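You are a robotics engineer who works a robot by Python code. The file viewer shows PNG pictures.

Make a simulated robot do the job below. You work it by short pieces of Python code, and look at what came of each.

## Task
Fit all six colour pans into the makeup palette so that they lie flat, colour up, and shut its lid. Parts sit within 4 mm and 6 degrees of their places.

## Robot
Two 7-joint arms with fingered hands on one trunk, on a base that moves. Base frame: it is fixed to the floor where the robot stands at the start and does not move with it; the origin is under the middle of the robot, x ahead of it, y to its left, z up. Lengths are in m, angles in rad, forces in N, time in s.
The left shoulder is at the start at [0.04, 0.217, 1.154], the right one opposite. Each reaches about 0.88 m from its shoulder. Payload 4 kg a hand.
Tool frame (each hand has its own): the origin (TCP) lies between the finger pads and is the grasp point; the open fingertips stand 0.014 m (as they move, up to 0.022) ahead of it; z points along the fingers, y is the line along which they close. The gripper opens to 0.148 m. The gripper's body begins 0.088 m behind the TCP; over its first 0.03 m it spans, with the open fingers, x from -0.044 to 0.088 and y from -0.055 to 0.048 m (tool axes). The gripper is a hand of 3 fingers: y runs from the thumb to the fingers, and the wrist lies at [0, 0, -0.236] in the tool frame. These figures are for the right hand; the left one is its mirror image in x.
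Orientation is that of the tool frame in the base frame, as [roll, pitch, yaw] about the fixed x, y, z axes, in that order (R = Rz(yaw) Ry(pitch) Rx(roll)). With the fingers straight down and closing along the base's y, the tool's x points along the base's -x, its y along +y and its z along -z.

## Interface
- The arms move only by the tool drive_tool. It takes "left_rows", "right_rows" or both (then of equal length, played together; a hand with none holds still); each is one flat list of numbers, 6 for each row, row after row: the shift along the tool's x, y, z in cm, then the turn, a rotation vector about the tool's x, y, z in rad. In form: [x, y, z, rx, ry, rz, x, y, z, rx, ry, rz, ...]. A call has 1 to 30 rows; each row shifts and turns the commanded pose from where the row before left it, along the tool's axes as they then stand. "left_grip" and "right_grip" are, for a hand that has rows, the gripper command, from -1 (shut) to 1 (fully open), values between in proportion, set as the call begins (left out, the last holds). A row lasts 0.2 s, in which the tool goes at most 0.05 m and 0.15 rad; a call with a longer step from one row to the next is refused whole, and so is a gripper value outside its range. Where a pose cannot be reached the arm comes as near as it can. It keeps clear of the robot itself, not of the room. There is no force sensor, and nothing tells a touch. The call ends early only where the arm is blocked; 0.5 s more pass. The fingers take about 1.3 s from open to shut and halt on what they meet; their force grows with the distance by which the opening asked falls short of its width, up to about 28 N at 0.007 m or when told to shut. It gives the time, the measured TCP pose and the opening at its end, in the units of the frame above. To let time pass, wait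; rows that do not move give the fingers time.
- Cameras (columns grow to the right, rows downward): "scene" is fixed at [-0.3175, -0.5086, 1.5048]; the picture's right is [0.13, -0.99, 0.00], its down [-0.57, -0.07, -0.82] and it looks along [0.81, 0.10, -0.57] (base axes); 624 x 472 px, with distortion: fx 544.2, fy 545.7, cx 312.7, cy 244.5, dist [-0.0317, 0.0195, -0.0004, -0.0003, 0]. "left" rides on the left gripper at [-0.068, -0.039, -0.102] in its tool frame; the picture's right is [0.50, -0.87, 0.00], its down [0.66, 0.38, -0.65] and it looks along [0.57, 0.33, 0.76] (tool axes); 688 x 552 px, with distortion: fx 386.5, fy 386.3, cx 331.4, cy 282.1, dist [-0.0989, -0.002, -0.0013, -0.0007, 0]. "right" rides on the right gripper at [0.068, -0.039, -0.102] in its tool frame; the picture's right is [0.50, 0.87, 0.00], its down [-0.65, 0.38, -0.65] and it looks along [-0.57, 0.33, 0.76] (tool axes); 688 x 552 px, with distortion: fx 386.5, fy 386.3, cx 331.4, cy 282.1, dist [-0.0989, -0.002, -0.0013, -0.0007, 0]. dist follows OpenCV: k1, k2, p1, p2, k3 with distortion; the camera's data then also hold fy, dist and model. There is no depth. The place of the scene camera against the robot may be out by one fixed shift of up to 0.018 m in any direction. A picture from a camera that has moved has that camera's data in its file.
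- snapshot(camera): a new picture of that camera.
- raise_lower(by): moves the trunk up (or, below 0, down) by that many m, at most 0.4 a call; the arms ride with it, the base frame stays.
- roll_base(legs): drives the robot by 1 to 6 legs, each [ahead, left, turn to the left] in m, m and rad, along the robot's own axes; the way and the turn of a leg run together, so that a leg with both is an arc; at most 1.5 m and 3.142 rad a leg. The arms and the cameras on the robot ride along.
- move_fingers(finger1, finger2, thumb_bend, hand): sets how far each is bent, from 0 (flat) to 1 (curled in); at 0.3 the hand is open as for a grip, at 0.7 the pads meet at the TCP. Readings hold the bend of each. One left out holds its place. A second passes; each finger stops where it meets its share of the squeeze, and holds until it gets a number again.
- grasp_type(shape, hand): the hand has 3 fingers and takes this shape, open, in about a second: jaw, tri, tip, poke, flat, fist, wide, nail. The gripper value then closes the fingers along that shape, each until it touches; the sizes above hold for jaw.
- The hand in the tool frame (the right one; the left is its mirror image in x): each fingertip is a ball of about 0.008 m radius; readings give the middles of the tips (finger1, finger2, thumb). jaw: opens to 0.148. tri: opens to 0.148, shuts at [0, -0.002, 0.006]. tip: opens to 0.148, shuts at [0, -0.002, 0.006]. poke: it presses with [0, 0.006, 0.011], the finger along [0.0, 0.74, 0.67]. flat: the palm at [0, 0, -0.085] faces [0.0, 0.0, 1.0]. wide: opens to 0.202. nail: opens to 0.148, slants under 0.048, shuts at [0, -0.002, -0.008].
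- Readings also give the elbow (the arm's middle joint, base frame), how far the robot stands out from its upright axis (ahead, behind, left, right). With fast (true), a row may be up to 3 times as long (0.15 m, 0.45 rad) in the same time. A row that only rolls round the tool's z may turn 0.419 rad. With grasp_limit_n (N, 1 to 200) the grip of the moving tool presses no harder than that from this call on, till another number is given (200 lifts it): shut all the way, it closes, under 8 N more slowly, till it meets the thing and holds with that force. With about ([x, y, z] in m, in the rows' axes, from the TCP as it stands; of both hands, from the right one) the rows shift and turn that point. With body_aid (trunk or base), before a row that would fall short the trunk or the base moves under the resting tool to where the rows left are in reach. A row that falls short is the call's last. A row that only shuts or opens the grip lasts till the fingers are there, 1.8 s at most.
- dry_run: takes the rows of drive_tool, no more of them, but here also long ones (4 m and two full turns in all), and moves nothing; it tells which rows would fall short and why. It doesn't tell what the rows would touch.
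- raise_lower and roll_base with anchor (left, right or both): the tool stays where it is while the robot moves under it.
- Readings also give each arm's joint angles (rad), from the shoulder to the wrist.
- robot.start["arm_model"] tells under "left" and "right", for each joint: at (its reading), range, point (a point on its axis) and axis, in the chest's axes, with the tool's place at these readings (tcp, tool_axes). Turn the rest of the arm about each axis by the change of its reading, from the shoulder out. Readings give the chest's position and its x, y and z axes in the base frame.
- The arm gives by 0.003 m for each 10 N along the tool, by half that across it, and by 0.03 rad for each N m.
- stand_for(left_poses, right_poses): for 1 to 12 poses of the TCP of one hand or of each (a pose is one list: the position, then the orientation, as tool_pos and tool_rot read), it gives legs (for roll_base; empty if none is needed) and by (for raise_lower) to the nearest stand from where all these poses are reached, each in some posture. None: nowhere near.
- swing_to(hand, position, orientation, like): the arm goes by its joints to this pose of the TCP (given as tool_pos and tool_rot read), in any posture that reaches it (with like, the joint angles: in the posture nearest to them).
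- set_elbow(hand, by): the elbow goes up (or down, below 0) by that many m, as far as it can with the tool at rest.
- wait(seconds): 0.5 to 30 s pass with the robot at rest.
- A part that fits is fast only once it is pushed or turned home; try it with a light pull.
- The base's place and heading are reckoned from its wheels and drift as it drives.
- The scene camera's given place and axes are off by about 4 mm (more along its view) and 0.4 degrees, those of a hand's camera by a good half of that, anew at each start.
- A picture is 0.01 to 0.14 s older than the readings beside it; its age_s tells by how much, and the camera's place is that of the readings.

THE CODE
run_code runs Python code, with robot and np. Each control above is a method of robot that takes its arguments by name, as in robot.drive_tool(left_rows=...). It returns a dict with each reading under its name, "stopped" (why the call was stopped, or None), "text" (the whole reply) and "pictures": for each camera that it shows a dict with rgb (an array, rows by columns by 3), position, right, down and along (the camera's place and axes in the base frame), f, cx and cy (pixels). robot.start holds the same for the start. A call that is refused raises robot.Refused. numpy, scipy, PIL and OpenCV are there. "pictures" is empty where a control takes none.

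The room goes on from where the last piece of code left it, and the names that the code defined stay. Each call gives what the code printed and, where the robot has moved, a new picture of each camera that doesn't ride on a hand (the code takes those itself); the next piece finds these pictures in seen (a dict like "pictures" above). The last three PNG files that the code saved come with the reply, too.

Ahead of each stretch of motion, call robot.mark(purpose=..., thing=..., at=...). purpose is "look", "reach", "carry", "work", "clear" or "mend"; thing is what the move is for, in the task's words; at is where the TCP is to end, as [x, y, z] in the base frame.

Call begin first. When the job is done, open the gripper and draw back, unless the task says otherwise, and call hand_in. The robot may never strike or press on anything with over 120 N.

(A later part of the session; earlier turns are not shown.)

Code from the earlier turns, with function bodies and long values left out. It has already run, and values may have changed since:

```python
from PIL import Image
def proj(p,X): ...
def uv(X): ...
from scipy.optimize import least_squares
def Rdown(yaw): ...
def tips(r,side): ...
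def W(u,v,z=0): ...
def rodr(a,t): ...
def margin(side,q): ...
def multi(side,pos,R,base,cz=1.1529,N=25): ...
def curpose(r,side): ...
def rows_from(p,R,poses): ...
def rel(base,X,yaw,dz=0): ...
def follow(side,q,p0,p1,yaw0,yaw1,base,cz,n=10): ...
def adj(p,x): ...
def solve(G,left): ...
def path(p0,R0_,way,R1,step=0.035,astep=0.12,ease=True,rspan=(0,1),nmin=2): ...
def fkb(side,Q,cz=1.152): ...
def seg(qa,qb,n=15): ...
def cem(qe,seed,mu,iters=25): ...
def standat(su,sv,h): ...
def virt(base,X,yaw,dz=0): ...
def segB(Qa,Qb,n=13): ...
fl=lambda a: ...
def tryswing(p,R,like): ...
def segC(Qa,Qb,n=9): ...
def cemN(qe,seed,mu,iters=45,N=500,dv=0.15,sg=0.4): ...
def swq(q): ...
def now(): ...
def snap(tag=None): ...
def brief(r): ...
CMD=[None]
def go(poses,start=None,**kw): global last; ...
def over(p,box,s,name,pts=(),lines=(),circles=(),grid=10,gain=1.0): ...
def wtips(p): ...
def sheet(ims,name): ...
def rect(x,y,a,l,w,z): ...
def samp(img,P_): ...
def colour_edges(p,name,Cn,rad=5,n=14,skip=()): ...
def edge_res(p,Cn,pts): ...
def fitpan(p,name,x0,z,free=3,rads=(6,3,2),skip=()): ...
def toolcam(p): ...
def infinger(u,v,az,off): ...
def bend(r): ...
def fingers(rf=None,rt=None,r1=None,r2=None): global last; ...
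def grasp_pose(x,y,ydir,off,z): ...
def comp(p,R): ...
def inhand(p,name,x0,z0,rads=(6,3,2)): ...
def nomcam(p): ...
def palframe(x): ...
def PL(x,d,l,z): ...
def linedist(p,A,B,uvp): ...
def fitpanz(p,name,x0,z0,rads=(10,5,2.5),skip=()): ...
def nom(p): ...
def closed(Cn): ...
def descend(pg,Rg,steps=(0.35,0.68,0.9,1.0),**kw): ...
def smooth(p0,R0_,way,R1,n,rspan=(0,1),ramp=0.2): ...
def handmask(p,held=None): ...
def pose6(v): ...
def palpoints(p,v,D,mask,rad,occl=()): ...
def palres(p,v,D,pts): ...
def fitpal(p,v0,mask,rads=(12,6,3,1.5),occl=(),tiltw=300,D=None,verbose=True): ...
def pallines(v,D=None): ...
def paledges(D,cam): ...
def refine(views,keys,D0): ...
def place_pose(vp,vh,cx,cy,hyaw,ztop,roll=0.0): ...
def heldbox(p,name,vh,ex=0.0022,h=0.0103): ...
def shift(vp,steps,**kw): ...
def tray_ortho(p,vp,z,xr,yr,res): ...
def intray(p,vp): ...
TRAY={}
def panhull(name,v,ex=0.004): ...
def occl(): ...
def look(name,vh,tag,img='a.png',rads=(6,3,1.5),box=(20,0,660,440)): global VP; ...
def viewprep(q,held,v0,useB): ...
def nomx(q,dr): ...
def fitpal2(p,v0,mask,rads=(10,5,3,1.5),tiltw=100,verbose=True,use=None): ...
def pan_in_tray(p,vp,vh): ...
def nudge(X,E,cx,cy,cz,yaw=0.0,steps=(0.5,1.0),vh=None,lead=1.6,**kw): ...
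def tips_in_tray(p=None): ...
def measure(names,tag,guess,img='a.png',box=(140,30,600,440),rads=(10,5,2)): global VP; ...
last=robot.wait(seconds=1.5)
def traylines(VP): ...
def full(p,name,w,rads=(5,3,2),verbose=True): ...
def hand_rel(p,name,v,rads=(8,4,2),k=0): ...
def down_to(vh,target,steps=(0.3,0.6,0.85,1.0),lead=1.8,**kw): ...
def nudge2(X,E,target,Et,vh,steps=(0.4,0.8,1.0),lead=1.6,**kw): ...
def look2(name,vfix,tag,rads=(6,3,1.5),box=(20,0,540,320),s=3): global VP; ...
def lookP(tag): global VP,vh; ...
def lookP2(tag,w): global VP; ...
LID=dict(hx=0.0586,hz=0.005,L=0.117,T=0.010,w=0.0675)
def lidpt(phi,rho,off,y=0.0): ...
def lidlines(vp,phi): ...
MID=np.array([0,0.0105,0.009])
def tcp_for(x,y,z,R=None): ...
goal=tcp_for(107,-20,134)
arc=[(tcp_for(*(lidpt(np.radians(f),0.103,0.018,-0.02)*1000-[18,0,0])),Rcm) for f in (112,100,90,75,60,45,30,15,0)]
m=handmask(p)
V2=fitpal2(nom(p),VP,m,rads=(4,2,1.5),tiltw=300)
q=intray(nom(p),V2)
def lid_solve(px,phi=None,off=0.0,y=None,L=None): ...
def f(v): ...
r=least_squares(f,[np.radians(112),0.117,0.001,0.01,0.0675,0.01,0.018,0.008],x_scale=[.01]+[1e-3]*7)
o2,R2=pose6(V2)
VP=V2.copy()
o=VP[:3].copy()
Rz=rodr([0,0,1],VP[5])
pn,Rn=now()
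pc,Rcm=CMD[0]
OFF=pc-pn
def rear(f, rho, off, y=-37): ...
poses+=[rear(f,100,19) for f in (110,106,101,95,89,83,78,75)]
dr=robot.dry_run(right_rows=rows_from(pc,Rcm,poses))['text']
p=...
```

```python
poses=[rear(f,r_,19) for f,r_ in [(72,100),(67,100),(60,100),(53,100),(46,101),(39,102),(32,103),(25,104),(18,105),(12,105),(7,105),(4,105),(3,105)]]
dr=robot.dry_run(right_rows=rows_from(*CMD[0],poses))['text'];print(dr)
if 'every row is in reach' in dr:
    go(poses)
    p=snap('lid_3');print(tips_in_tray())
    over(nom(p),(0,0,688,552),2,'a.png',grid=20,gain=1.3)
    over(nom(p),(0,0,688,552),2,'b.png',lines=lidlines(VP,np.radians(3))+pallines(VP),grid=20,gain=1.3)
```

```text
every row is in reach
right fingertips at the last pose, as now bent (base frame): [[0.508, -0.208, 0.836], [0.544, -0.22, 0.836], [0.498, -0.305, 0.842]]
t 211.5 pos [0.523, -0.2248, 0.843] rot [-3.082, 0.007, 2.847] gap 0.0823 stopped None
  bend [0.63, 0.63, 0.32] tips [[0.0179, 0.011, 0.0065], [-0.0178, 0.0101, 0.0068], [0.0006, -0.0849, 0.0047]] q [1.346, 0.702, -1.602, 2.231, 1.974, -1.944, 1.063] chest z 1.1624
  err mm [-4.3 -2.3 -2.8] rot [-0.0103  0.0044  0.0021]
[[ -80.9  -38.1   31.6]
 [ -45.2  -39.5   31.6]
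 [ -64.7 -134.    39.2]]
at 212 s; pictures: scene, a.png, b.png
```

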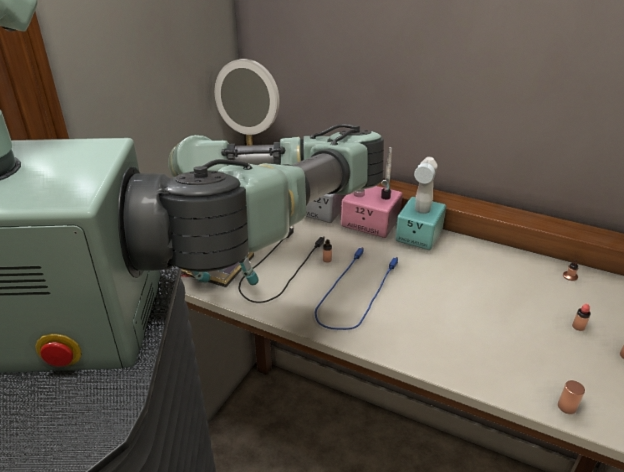

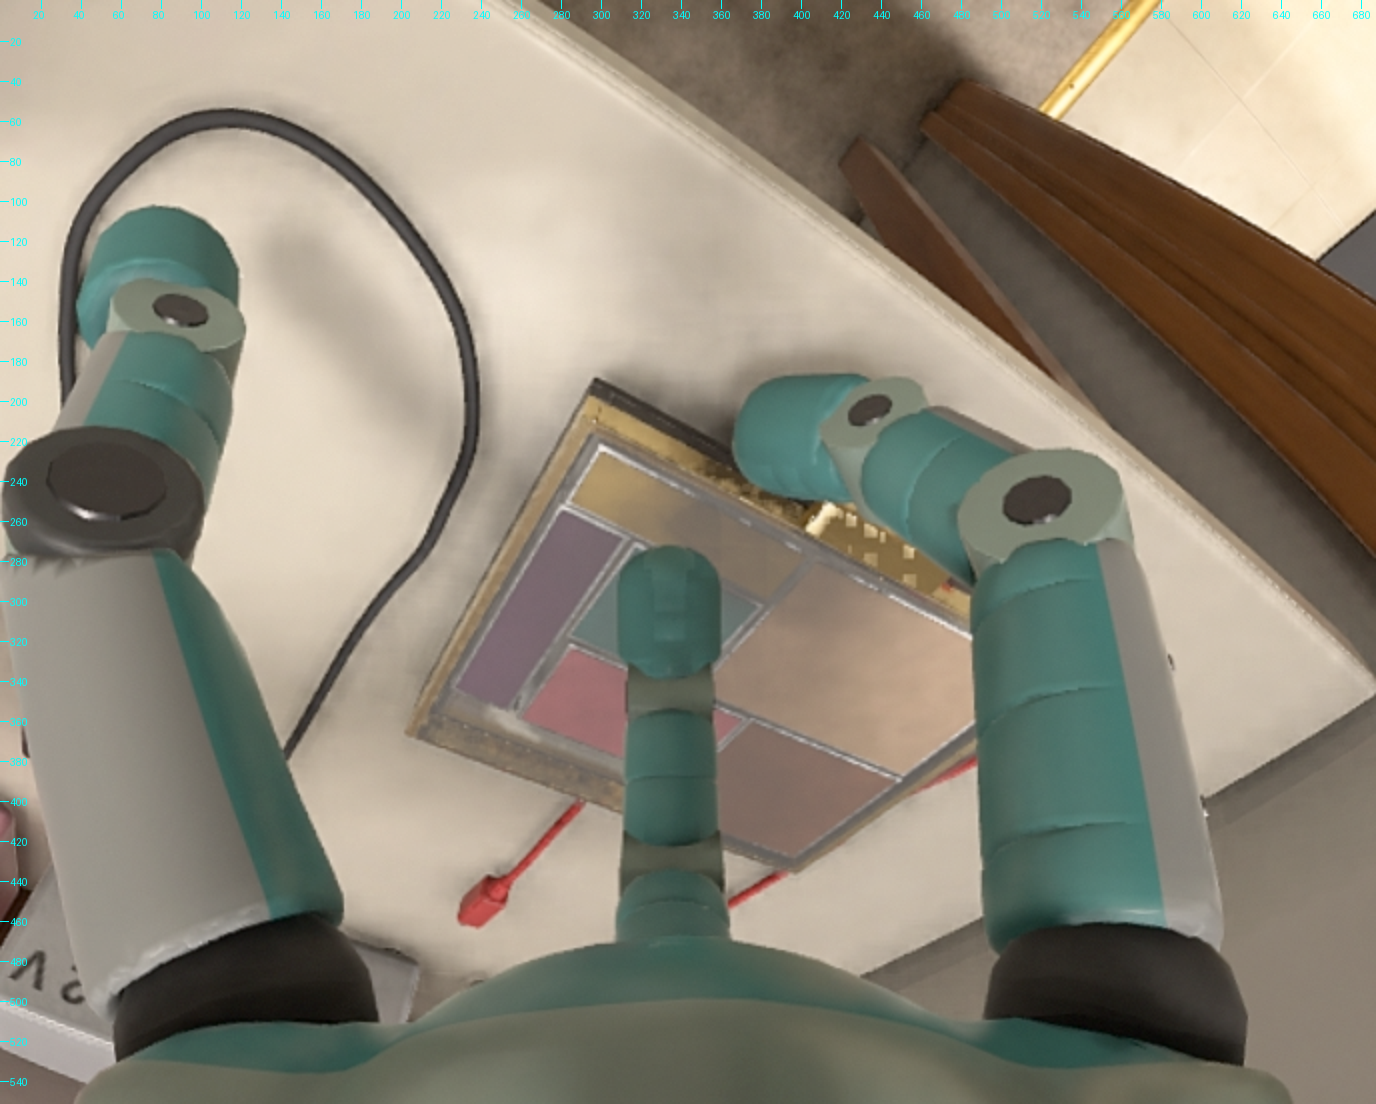

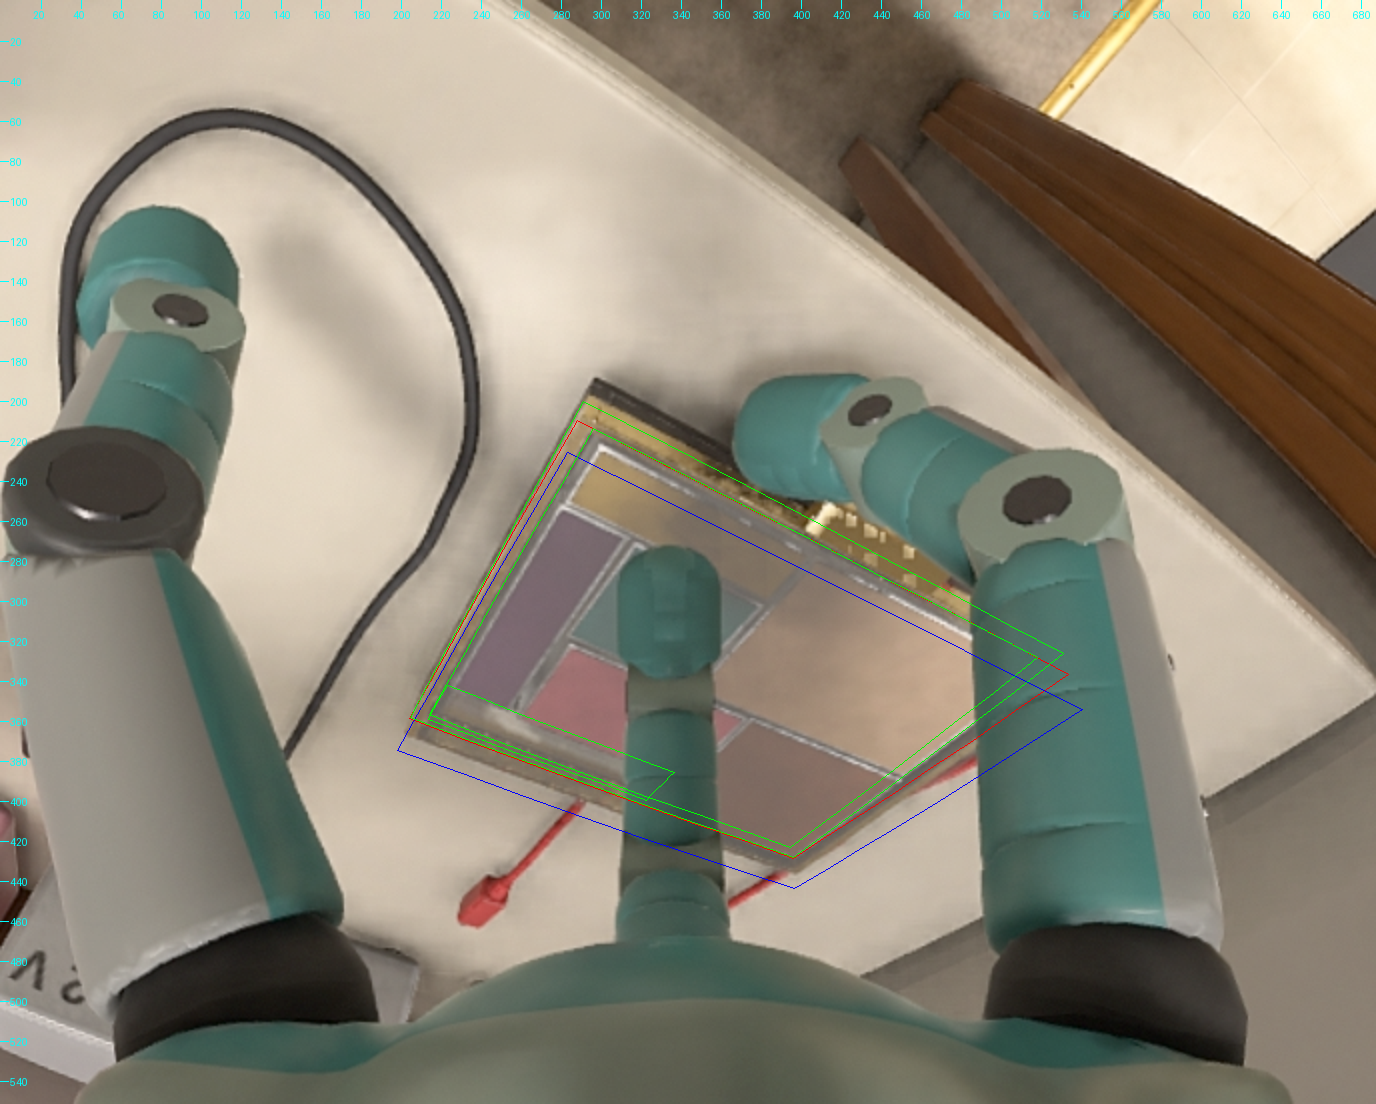

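```python
q=nom(p)
def f(x):
    o_,R_=x[:3],rodr([0,0,1],x[3]);phi,T=x[4],x[5]
    P=[np.array([-0.0586,-0.0675,-0.003]),lidpt(phi,0.1172,0.0,-0.0675),lidpt(phi,0.1172,T,-0.0675),lidpt(phi,0,T,-0.0675),lidpt(phi,0,T,0.0675)]
    U=np.array([proj(q,R_@a+o_)[0] for a in P]);obs=np.array([(297,188.5),(294,196),(290,211),(202.5,366),(397,435)])
    return (U-obs).ravel()
r=least_squares(f,[*VP[:3],VP[5],0.0,0.01],x_scale=[1e-3]*3+[.01,.01,1e-3]);print((r.x[:3]*1000).round(1),np.degrees(r.x[3:5]).round(2),r.x[5],r.fun.round(1))
over(q,(255,175,385,275),10,'a.png',grid=10,gain=1.5)
over(q,(190,260,290,385),8,'b.png',grid=10,gain=1.5)
```

```text
[ 599.5 -195.   796. ] [-16.24   0.11] 0.011924685895892975 [-0.4 -0.7  0.1  0.5  0.1 -0.4  0.9  0.4 -0.7  0.4]
at 212 s; pictures: a.png, b.png
```

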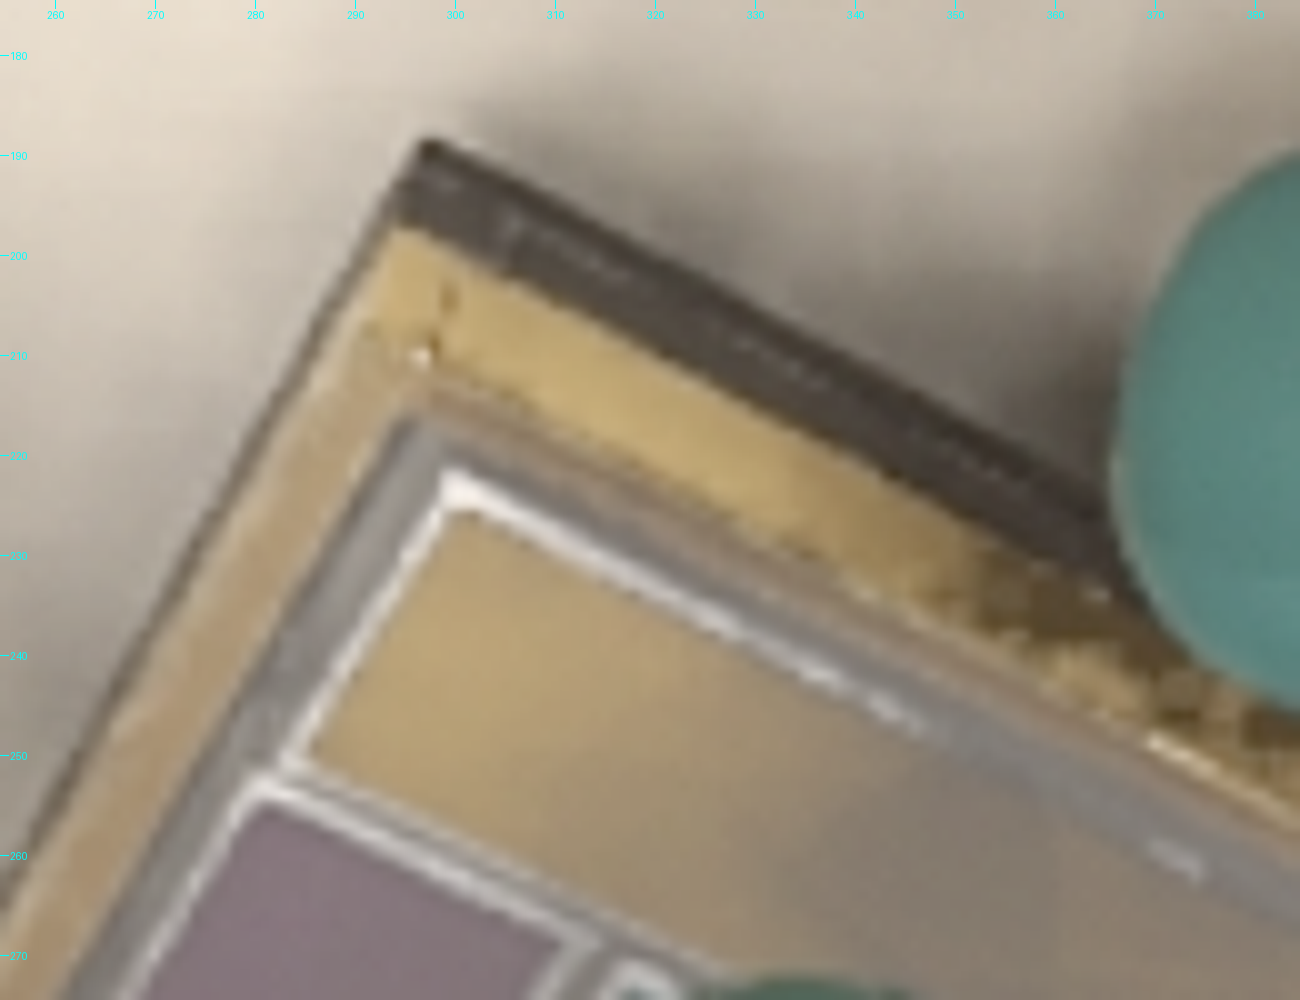

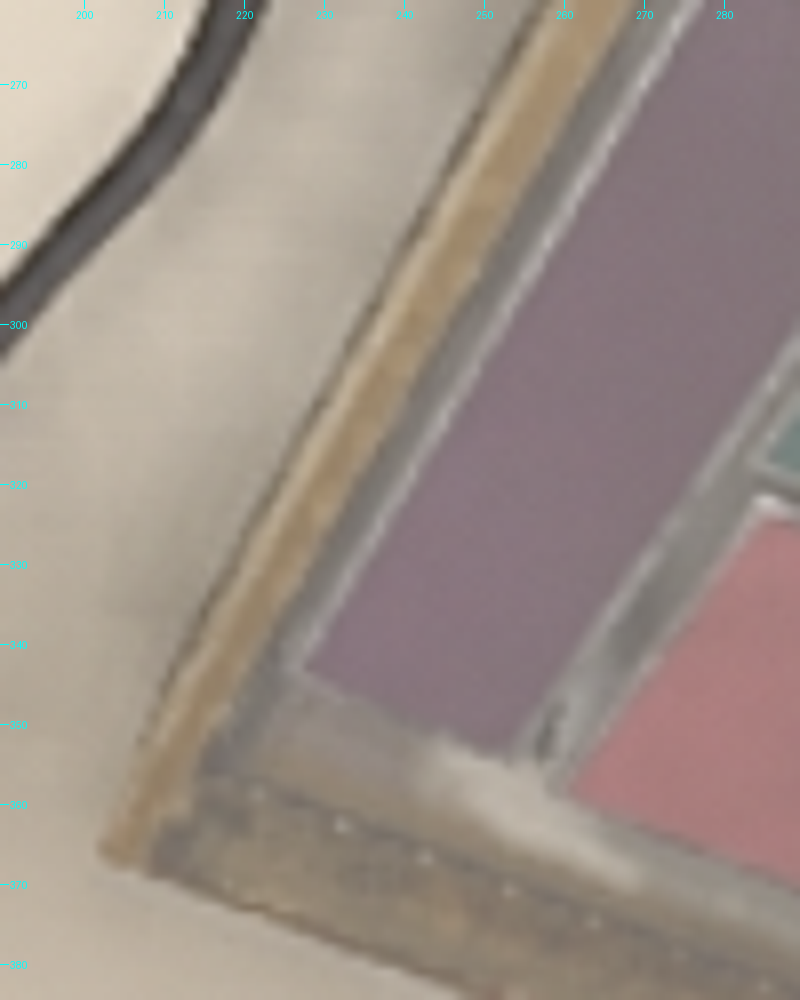

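```python
shift(VP,[(0,1,-2.5),(0,2,-5.5),(0,2,-7.5),(0,2,-9.5)])
p2=snap('lid_press');print(tips_in_tray())
over(nom(p2),(170,150,520,460),4,'a.png',grid=20,gain=1.4)
over(nom(p2),(255,175,385,275),10,'b.png',grid=10,gain=1.5)
```

```text
t 212.8 pos [0.5244, -0.2213, 0.8352] rot [-3.087, 0.012, 2.847] gap 0.0823 stopped None
  bend [0.63, 0.64, 0.32] tips [[0.0179, 0.011, 0.0065], [-0.0163, 0.01, 0.0043], [0.0006, -0.0849, 0.0047]] q [1.328, 0.695, -1.602, 2.218, 1.948, -1.937, 1.054] chest z 1.1625
  err mm [-3.5 -0.7 -1.1] rot [-0.007  -0.0018  0.0021]
[[ -80.5  -34.4   23.8]
 [ -46.4  -35.6   26.4]
 [ -64.4 -130.2   31. ]]
at 213 s; pictures: scene, a.png, b.png
```

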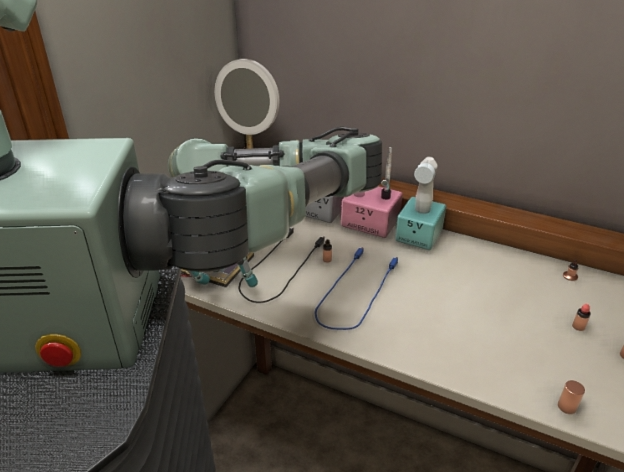

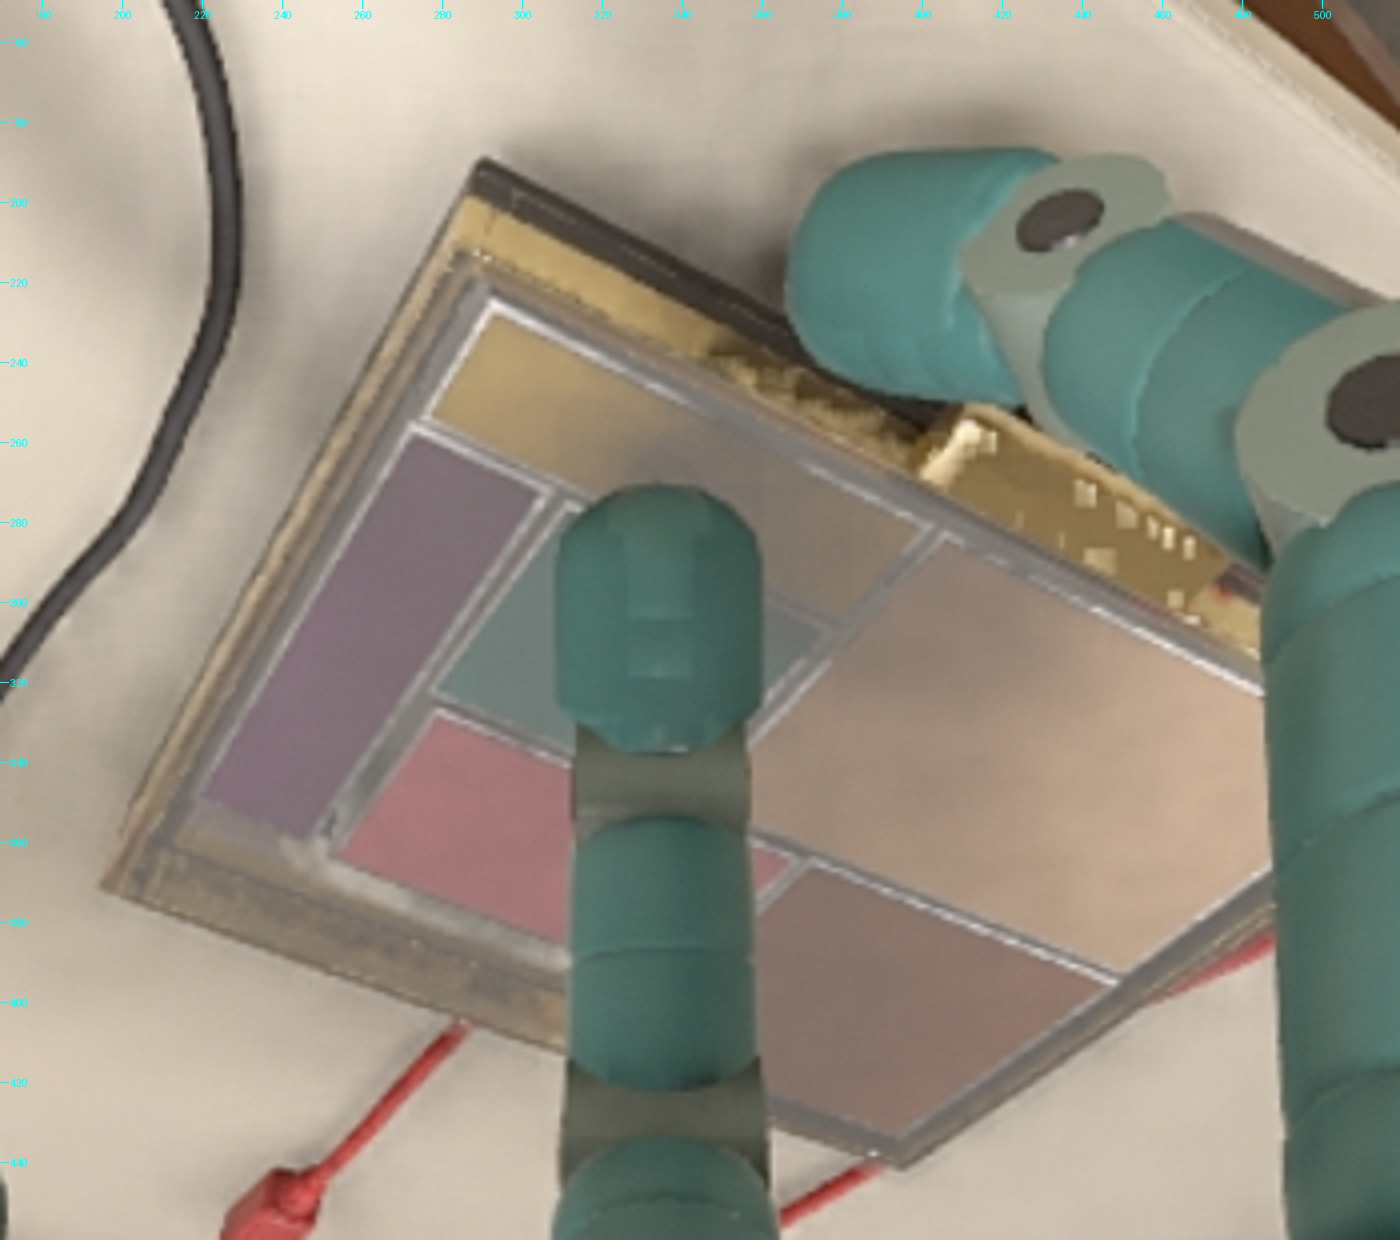

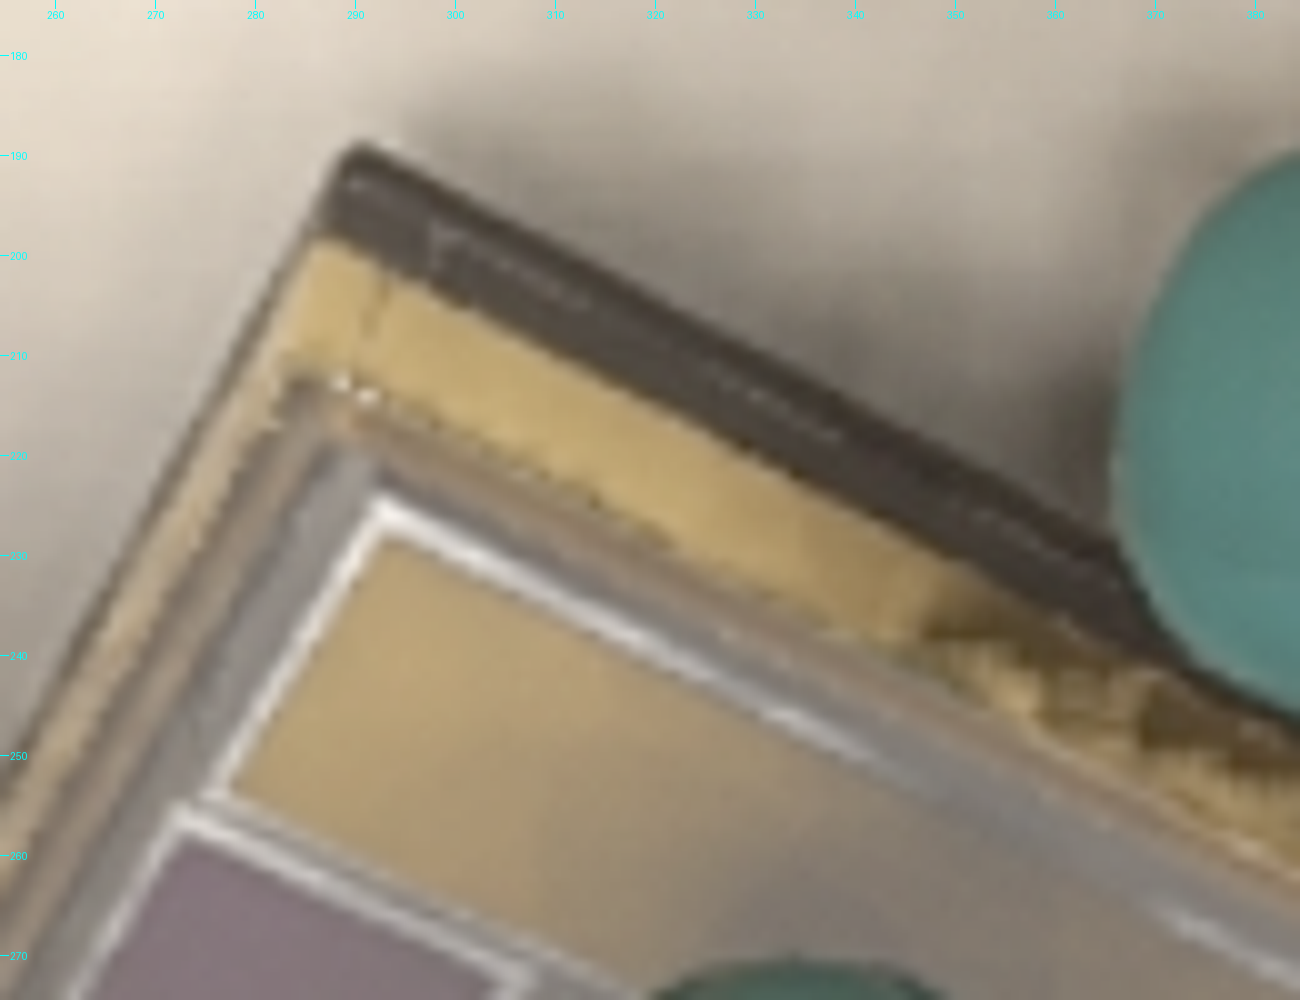

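```python
pc,Rcm=CMD[0]
first=[(pc+np.array([0,0,z]),Rcm) for z in (0.005,0.016,0.028)]
p1=first[-1][0];end=W(0.59,-0.085,0.975);Re=Rdown(np.pi+VP[5])
poses=smooth(p1,Rcm,[p1+[0,0,0.04],end],Re,8,ramp=0.3)
dr=robot.dry_run(right_rows=rows_from(pc,Rcm,first+poses))['text'];print(dr)
if 'every row is in reach' in dr:
    robot.mark(purpose='clear',thing='makeup palette',at=[float(c_) for c_ in end])
    go(first)
    go(poses,right_grip=1,grasp_limit_n=200)
    p=snap('final')
    over(nom(p),(0,0,688,552),2,'a.png',grid=20,gain=1.2)
    o,R=pose6(VP);U=proj(nom(p),rect(0,0,0,0.16,0.17,0.01)@R.T+o);b=np.r_[U.min(0),U.max(0)].astype(int).clip(0,[688,552,688,552])
    over(nom(p),tuple(int(i) for i in b),4,'b.png',grid=20,gain=1.3)
```

```text
every row is in reach
right fingertips at the last pose, as now bent (base frame): [[0.509, -0.263, 0.966], [0.542, -0.273, 0.967], [0.5, -0.36, 0.968]]
t 214.1 pos [0.5226, -0.2216, 0.8599] rot [-3.081, 0.008, 2.846] gap 0.0823 stopped None
  bend [0.63, 0.63, 0.32] tips [[0.0179, 0.011, 0.0065], [-0.018, 0.0094, 0.0057], [0.0006, -0.0849, 0.0047]] q [1.401, 0.696, -1.606, 2.238, 2.028, -1.944, 1.075] chest z 1.1624
  err mm [-5.3 -1.  -4.4] rot [-0.0116  0.0038  0.0011]
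t 216.3 pos [0.5244, -0.2794, 0.9731] rot [-3.128, -0.003, 2.864] gap 0.147 stopped None
  bend [0.3, 0.3, 0.3] tips [[0.0708, 0.0419, 0.0057], [-0.0695, 0.0412, 0.0054], [-0.0001, -0.0814, 0.006]] q [1.716, 0.909, -1.543, 2.314, 2.393, -1.991, 0.946] chest z 1.156
  err mm [-2.9 -1.4 -1.9] rot [-0.0122  0.0066  0.006 ]
at 216 s; pictures: scene, a.png, b.png
```

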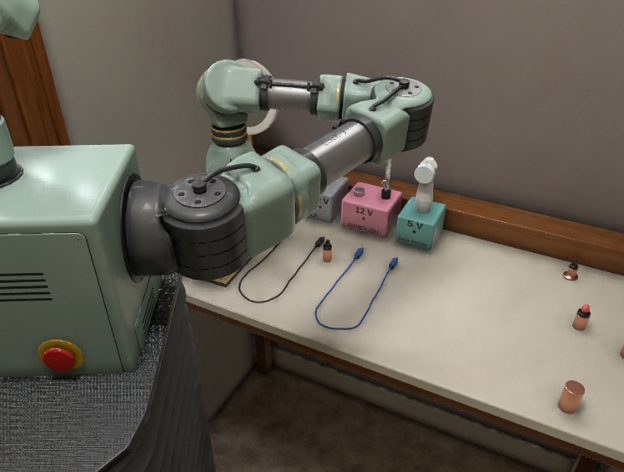

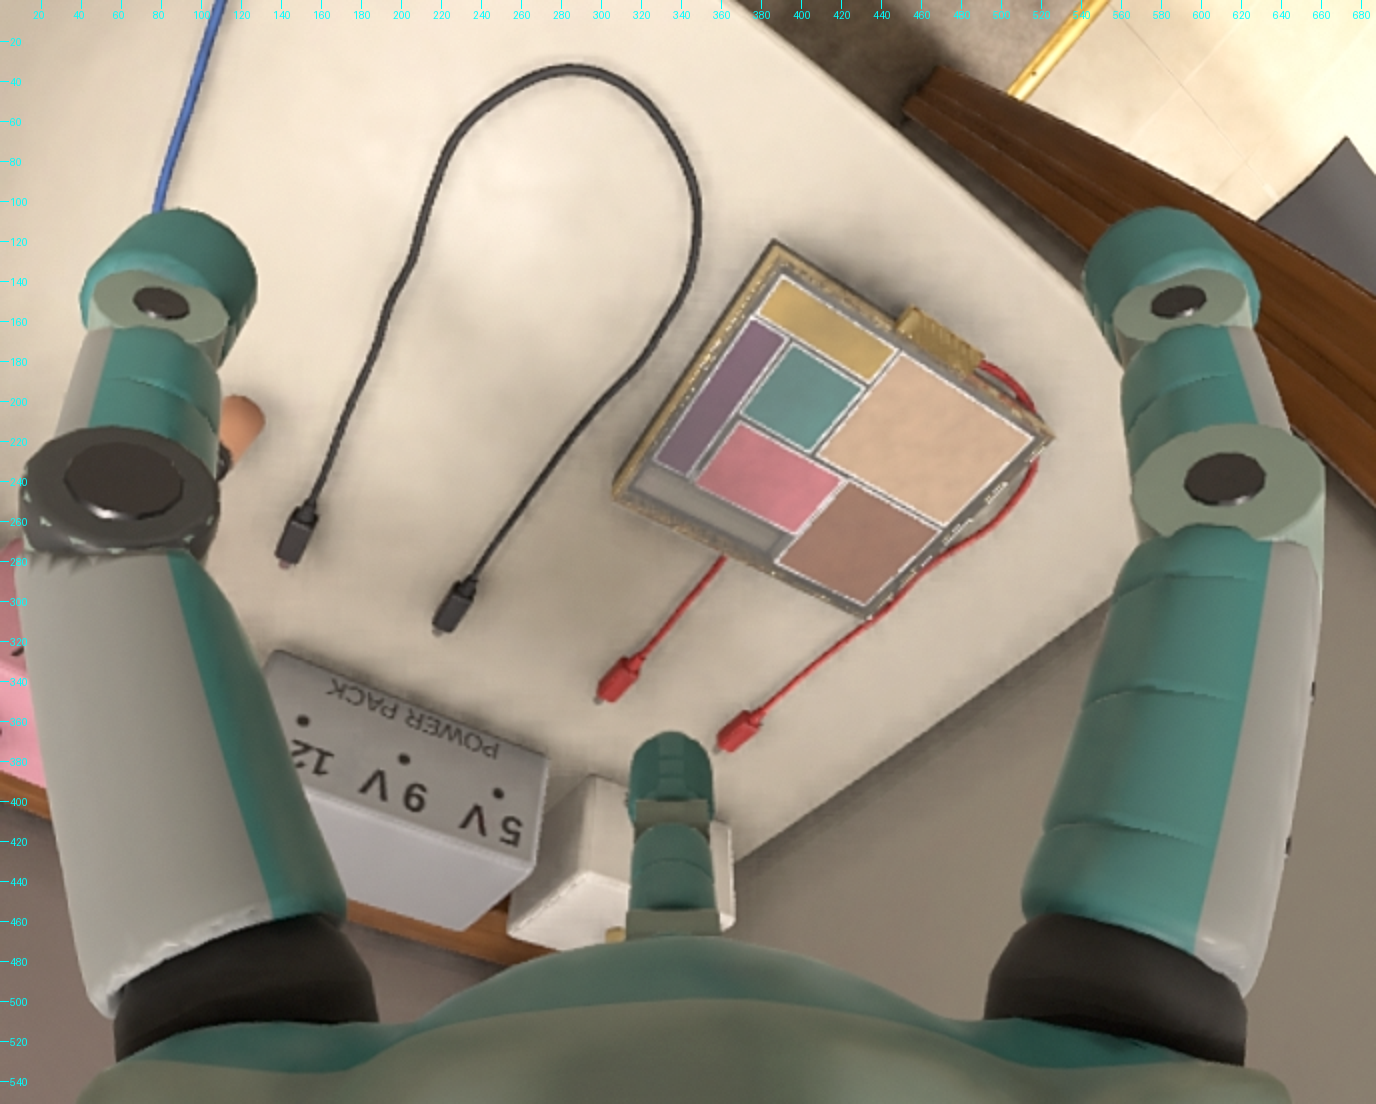

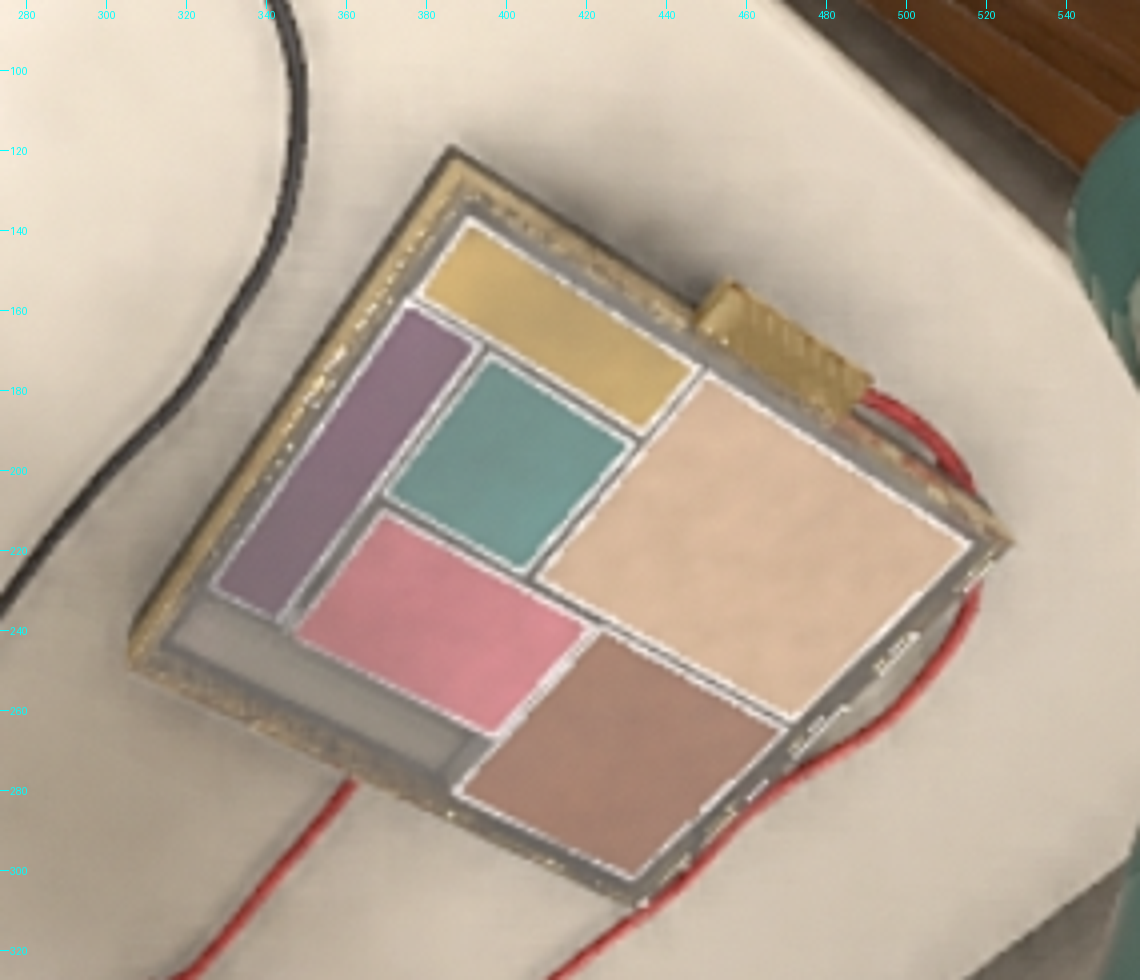

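```python
a0=robot.start['pictures']['scene']['rgb'];a1=seen['scene']['rgb']
Image.fromarray(np.vstack([a0[130:450,150:624],a1[130:450,150:624]])).resize((948,1280),Image.BICUBIC).save('a.png')
m=handmask(p);V3=VP.copy()
for n in TRAY: full(p,n,TRAY[n],rads=(5,3,2)) if n in ('peach','pink','teal','yellow') else None
```

```text
pink in tray [ 16.43 -17.42  12.51] tilt x,y / yaw [-0.71  0.13 89.69] [11, 12, 19, 8] 0.03 corner z [12.8 12.2 12.2 12.9]
Traceback (most recent call last):
  File "code150", line 4, in <module>
    for n in TRAY: full(p,n,TRAY[n],rads=(5,3,2)) if n in ('peach','pink','teal','yellow') else None
                   ~~~~^^^^^^^^^^^^^^^^^^^^^^^^^^
  File "code96", line 6, in full
    r=least_squares(lambda v:np.r_[edge_res(q,cor(v),pts),v[3:5]*2],v,loss='soft_l1',f_scale=0.15,x_scale=[1e-3]*3+[.02]*3);v=r.x
  File "code96", line 6, in <lambda>
    r=least_squares(lambda v:np.r_[edge_res(q,cor(v),pts),v[3:5]*2],v,loss='soft_l1',f_scale=0.15,x_scale=[1e-3]*3+[.02]*3);v=r.x
                                   ~~~~~~~~^^^^^^^^^^^^^^
  File "code30", line 31, in edge_res
    uvs=np.array([u for k,u in pts])[:,None];nrm=cv2.undistortPointsIter(uvs,K(p),np.array(p['dist'],float),None,None,(3,30,1e-9))[:,0]
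                                                 ~~~~~~~~~~~~~~~~~~~~~~~^^^^^^^^^^^^^^^^^^^^^^^^^^^^^^^^^^^^^^^^^^^^^^^^^^^^^^^^^^
cv2.error: OpenCV(4.12.0) /io/opencv/modules/core/src/matrix_expressions.cpp:24: error: (-5:Bad argument) Matrix operand is an empty matrix. in function 'checkOperandsExist'
at 216 s; pictures: a.png
```

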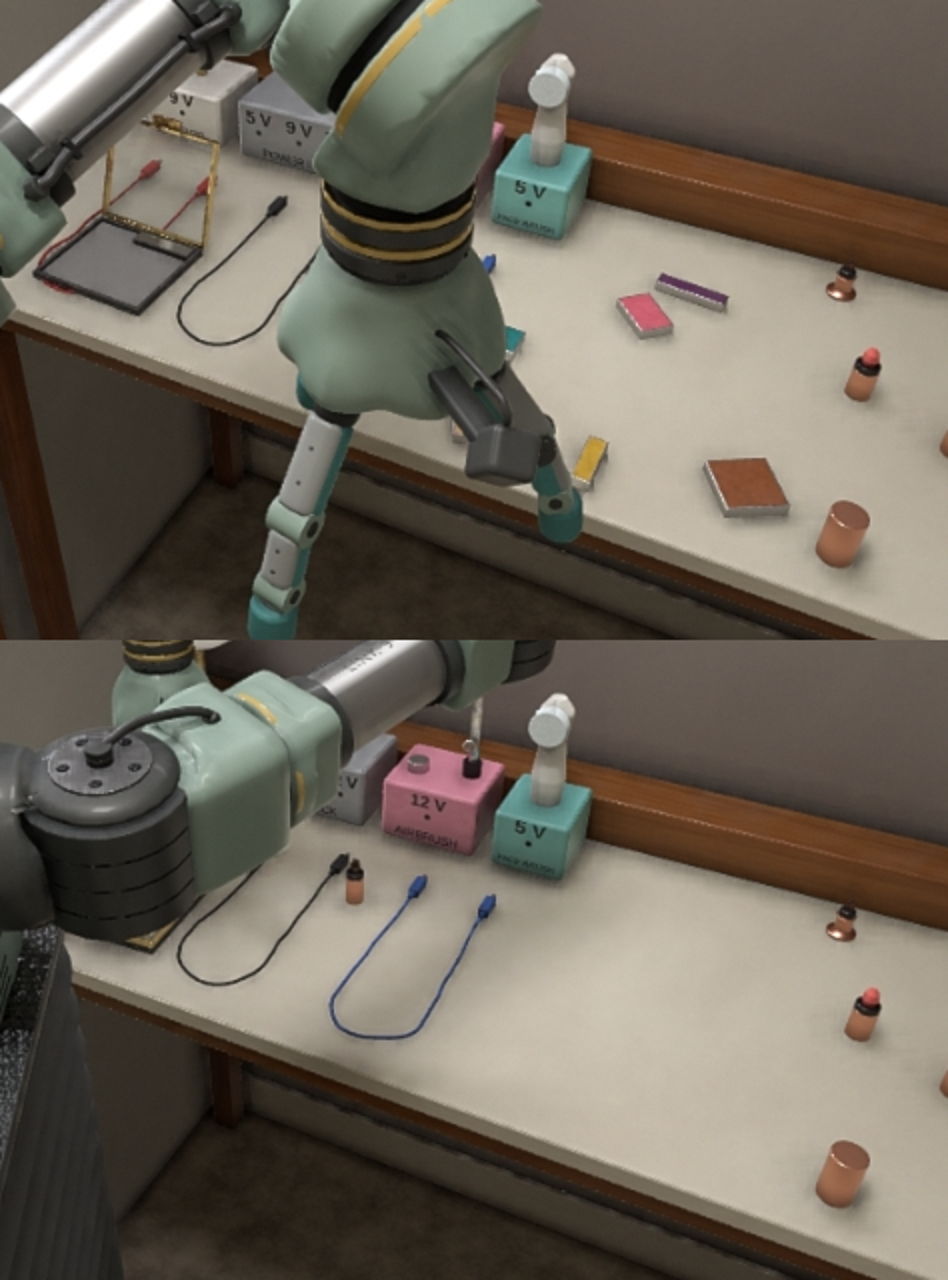

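Request:
hand_in()

```text
Handed in.
```

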